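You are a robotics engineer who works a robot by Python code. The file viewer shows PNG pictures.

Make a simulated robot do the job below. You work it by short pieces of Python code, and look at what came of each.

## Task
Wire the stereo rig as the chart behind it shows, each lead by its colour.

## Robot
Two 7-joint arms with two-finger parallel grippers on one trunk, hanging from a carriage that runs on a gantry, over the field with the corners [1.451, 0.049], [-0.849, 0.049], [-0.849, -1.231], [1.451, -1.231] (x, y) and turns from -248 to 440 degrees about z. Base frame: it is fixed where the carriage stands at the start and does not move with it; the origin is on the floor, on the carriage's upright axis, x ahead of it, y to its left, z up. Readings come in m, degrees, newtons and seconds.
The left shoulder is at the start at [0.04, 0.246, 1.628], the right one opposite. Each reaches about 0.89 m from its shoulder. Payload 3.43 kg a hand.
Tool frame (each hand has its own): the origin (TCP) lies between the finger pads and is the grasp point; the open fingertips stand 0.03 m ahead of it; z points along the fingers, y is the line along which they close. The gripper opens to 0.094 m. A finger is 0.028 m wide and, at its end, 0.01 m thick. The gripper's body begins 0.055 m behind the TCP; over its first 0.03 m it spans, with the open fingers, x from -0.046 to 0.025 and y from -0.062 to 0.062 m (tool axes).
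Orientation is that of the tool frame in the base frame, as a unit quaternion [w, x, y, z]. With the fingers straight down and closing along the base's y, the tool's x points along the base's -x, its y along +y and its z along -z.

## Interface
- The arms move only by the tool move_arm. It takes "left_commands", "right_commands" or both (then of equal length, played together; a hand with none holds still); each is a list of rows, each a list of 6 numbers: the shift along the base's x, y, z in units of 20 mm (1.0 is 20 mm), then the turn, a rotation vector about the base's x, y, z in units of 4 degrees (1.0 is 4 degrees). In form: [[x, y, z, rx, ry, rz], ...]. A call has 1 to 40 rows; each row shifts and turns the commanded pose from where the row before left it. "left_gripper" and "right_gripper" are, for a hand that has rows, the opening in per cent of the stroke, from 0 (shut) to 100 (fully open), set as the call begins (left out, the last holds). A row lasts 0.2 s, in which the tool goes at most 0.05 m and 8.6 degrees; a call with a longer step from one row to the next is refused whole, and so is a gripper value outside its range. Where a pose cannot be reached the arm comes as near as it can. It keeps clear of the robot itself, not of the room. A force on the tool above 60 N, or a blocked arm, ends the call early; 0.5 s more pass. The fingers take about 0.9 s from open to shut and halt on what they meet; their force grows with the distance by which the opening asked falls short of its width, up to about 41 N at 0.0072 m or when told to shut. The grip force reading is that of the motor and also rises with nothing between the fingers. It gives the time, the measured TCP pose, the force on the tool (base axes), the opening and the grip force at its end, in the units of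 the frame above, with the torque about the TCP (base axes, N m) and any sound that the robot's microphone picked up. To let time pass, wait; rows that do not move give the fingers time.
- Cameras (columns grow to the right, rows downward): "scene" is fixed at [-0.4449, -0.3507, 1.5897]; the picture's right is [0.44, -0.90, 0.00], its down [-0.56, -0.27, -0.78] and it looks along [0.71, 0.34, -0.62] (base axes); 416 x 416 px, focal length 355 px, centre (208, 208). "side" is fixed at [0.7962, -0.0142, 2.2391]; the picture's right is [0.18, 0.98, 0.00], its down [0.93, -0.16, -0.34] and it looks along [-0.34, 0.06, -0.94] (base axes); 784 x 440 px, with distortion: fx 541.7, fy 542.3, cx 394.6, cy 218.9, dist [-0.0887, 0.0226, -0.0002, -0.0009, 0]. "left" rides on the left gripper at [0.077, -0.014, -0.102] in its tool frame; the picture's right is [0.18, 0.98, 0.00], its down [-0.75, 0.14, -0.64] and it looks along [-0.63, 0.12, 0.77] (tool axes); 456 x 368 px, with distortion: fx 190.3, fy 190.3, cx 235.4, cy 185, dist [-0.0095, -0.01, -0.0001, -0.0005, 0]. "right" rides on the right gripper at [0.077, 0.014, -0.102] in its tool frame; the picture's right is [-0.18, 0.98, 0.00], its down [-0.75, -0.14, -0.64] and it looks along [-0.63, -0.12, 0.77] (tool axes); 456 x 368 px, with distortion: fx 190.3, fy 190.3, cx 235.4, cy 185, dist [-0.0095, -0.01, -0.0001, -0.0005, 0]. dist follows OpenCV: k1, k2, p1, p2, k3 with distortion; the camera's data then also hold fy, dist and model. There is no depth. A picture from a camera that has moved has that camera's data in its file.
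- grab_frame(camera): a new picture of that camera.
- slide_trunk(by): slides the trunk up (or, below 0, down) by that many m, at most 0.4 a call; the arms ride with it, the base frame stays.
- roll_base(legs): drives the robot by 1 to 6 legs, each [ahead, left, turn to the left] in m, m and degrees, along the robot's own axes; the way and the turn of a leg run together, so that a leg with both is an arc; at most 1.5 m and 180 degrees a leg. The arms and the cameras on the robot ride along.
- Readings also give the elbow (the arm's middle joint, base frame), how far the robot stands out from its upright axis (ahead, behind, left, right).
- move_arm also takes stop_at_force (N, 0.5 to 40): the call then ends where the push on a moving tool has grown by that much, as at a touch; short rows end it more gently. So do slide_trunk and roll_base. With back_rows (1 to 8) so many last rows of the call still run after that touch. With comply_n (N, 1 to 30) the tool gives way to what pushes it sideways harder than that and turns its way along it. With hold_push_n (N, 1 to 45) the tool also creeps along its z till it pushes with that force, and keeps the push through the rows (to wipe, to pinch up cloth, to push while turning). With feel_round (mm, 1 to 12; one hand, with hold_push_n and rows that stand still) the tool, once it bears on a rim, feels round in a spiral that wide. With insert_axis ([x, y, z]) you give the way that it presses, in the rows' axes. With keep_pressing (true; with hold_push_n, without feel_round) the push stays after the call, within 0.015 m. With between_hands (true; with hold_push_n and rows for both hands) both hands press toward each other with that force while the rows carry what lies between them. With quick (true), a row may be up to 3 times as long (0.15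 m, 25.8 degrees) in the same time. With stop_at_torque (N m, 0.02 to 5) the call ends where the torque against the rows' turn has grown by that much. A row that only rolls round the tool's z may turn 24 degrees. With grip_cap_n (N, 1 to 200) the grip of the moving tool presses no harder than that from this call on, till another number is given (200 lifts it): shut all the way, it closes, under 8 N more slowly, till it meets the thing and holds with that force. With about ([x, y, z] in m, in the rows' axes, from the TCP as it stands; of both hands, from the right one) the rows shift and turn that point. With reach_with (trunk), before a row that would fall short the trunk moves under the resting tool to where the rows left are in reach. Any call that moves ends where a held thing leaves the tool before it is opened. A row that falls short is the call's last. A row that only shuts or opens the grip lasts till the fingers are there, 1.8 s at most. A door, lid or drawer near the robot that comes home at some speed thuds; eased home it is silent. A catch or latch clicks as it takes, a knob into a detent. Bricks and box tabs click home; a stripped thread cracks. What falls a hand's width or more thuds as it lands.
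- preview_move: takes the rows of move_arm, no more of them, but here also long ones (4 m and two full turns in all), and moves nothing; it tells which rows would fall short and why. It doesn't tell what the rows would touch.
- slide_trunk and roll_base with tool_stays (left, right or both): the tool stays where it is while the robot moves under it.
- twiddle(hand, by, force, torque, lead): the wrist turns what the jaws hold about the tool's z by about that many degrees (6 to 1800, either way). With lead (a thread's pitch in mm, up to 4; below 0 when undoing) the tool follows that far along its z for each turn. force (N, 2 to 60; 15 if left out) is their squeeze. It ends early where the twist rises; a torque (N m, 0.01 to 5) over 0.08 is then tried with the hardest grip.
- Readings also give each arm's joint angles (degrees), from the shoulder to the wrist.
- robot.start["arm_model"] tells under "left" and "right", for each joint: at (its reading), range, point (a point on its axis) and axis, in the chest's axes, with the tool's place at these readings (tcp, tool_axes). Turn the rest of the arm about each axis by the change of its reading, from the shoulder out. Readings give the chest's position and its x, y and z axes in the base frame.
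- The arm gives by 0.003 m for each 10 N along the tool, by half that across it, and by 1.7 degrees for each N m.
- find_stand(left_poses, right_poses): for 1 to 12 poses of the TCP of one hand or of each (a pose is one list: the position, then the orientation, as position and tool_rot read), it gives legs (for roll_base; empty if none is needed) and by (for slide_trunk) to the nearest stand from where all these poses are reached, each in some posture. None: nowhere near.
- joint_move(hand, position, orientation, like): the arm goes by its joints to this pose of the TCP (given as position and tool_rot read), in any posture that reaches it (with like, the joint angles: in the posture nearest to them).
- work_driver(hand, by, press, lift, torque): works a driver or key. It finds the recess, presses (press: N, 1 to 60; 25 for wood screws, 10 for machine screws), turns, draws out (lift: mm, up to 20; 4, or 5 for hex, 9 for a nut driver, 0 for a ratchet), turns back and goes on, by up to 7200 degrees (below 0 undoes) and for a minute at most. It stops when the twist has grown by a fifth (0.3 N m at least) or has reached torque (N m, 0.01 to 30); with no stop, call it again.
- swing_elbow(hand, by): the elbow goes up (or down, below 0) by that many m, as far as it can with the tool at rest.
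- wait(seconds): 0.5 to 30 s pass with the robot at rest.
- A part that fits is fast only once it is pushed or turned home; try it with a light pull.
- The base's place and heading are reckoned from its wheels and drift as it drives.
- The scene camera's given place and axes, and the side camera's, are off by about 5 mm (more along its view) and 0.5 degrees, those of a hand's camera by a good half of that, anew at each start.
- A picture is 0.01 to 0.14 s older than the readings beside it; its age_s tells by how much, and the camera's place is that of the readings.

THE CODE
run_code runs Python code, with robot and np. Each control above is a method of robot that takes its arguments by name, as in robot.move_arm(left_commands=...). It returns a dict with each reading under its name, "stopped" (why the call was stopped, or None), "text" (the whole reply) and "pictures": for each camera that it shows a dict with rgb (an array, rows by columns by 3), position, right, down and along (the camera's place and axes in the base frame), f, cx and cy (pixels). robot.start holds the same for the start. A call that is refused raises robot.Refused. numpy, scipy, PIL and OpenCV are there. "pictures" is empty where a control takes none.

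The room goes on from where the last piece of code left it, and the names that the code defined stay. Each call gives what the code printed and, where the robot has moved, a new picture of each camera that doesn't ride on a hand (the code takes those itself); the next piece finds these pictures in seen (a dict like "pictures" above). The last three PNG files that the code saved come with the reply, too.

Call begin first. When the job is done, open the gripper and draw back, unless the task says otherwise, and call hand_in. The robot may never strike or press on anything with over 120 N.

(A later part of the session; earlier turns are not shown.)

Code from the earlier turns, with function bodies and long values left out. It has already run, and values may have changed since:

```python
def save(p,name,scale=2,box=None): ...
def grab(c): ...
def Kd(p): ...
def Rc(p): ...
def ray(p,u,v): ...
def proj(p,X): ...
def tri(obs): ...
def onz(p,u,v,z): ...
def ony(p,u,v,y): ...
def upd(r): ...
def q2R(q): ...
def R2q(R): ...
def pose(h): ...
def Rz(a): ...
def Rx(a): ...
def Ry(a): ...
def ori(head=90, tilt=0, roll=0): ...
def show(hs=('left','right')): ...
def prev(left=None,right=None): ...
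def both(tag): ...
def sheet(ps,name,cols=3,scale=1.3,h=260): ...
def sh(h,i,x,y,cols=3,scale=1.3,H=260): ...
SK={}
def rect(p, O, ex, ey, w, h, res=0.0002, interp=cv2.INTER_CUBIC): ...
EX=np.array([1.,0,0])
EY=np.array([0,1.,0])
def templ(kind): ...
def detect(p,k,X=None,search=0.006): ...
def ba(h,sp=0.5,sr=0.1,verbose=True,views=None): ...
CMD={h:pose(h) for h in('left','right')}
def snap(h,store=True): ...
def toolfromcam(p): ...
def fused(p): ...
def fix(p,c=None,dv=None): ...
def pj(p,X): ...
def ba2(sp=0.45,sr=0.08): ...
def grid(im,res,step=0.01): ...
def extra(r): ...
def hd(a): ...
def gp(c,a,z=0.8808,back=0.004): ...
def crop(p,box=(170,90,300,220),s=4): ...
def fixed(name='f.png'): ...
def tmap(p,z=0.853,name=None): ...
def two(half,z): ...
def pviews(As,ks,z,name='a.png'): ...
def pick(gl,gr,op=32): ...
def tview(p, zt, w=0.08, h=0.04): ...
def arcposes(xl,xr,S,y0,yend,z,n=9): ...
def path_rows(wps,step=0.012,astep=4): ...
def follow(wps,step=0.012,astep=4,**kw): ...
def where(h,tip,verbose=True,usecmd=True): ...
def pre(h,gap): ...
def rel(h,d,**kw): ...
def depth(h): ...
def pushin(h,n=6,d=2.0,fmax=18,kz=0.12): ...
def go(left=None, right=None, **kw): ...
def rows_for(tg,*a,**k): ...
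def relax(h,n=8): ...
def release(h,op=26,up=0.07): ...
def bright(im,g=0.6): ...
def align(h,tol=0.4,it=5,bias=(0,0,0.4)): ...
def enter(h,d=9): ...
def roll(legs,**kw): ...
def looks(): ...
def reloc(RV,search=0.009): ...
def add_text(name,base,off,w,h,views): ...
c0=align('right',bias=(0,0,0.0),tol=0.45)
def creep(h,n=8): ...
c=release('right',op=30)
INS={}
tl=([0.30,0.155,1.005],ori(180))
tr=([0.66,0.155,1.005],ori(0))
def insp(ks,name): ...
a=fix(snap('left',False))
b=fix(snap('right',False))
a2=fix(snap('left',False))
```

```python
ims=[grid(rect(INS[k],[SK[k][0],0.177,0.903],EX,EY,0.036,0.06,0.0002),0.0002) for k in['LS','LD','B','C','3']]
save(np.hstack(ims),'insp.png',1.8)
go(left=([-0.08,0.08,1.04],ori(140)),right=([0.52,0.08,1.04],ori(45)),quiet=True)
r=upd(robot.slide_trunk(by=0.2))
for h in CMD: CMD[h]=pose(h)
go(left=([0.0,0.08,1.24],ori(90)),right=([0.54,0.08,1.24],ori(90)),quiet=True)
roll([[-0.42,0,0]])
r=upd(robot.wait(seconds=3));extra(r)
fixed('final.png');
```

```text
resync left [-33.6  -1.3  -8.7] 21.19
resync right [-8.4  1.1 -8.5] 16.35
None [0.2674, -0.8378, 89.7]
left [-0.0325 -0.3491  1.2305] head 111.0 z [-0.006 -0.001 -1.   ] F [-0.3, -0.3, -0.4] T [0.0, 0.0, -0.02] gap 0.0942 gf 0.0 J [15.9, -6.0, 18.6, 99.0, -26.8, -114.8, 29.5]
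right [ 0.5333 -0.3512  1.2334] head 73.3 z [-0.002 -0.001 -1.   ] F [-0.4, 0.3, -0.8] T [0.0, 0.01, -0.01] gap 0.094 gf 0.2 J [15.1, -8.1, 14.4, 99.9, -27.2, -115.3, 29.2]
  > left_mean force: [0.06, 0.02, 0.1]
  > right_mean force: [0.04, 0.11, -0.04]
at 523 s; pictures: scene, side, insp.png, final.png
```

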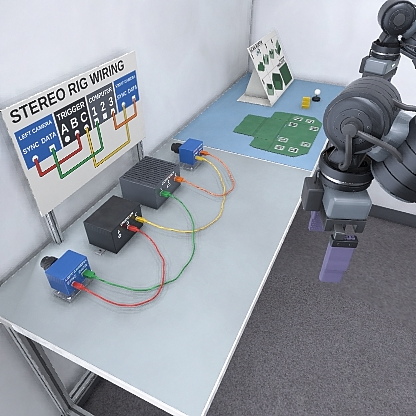

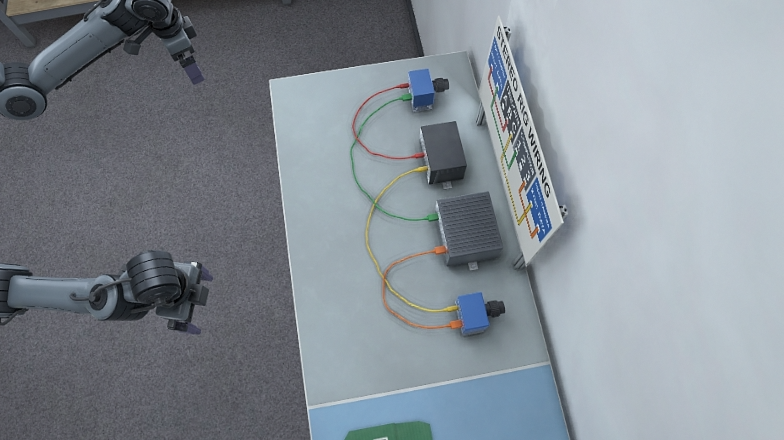

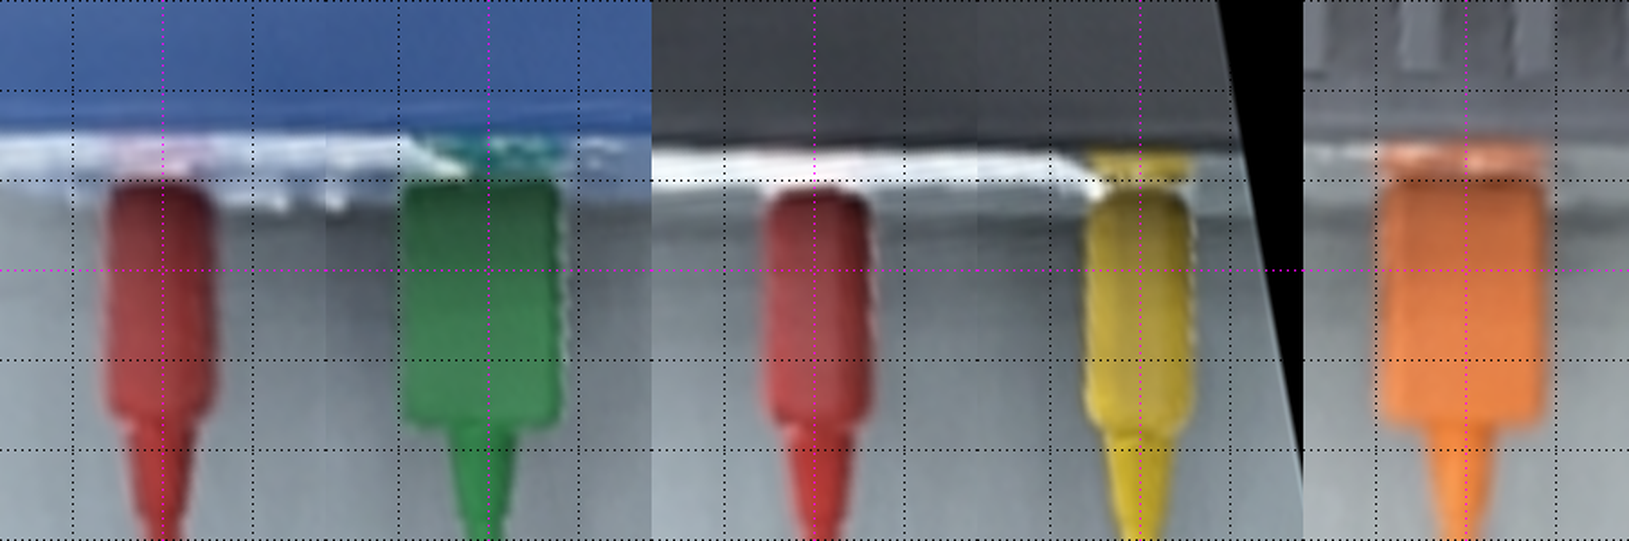

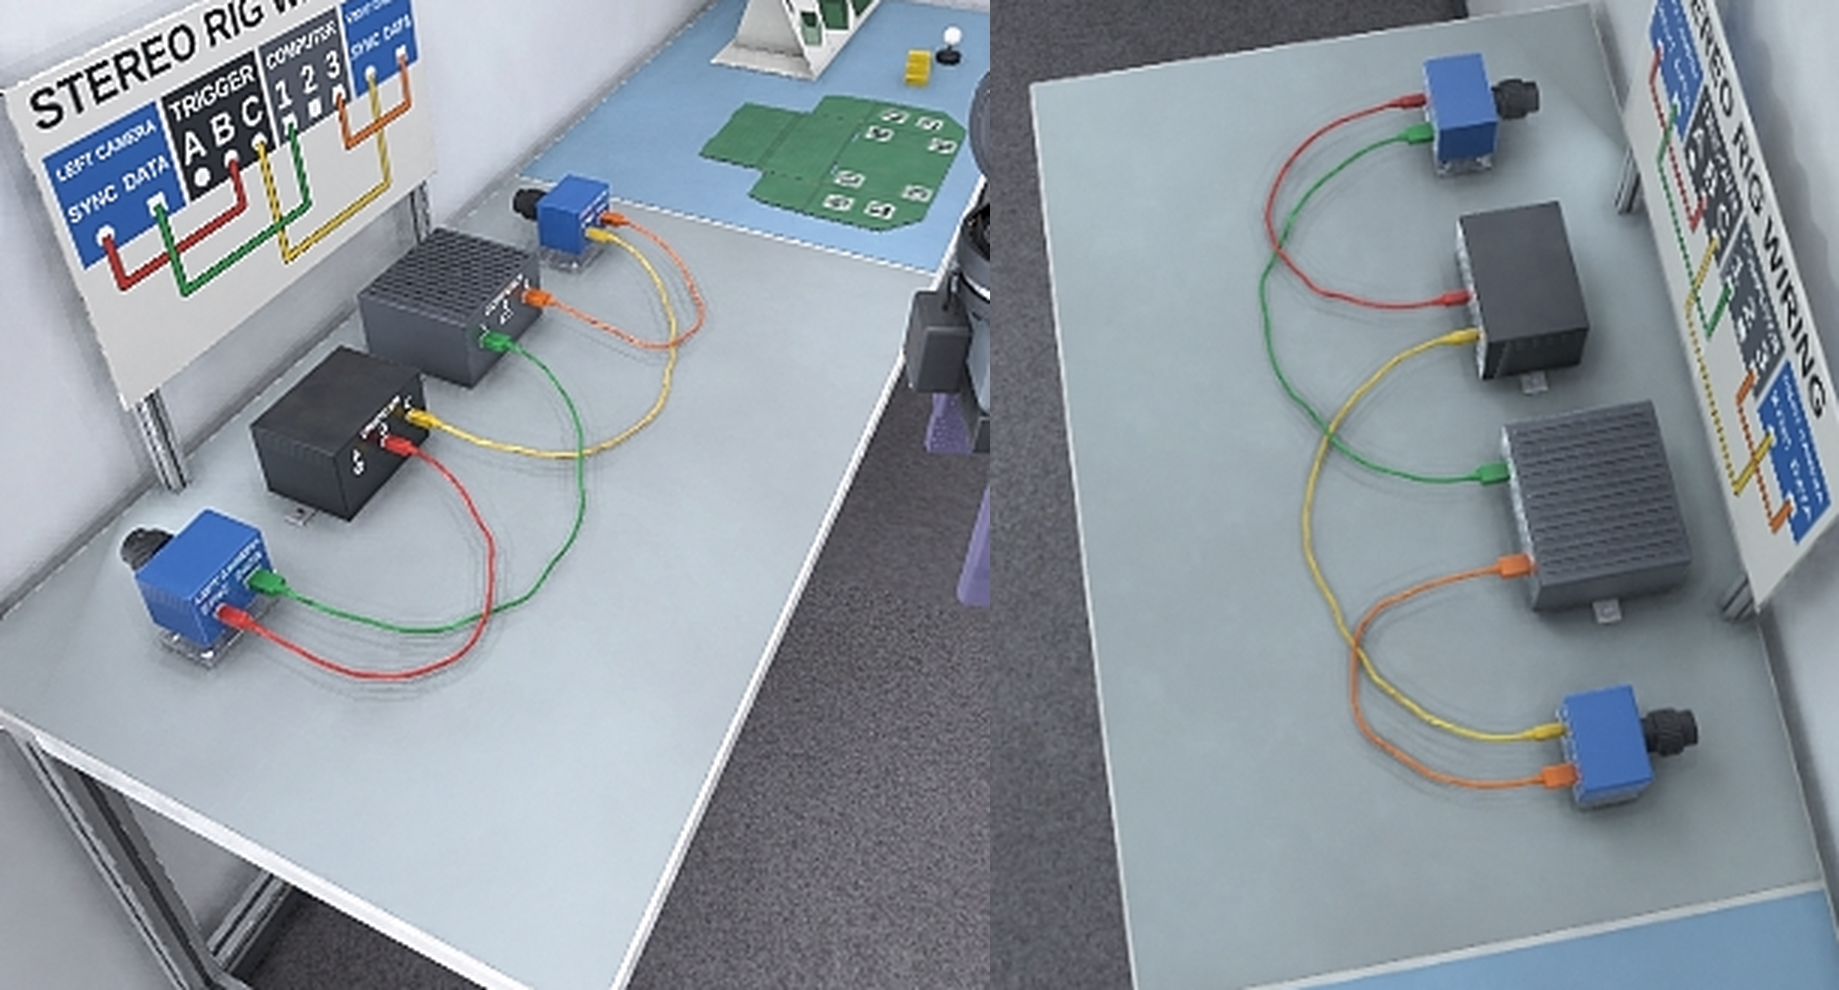

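Request:
hand_in()

```text
Handed in.
```

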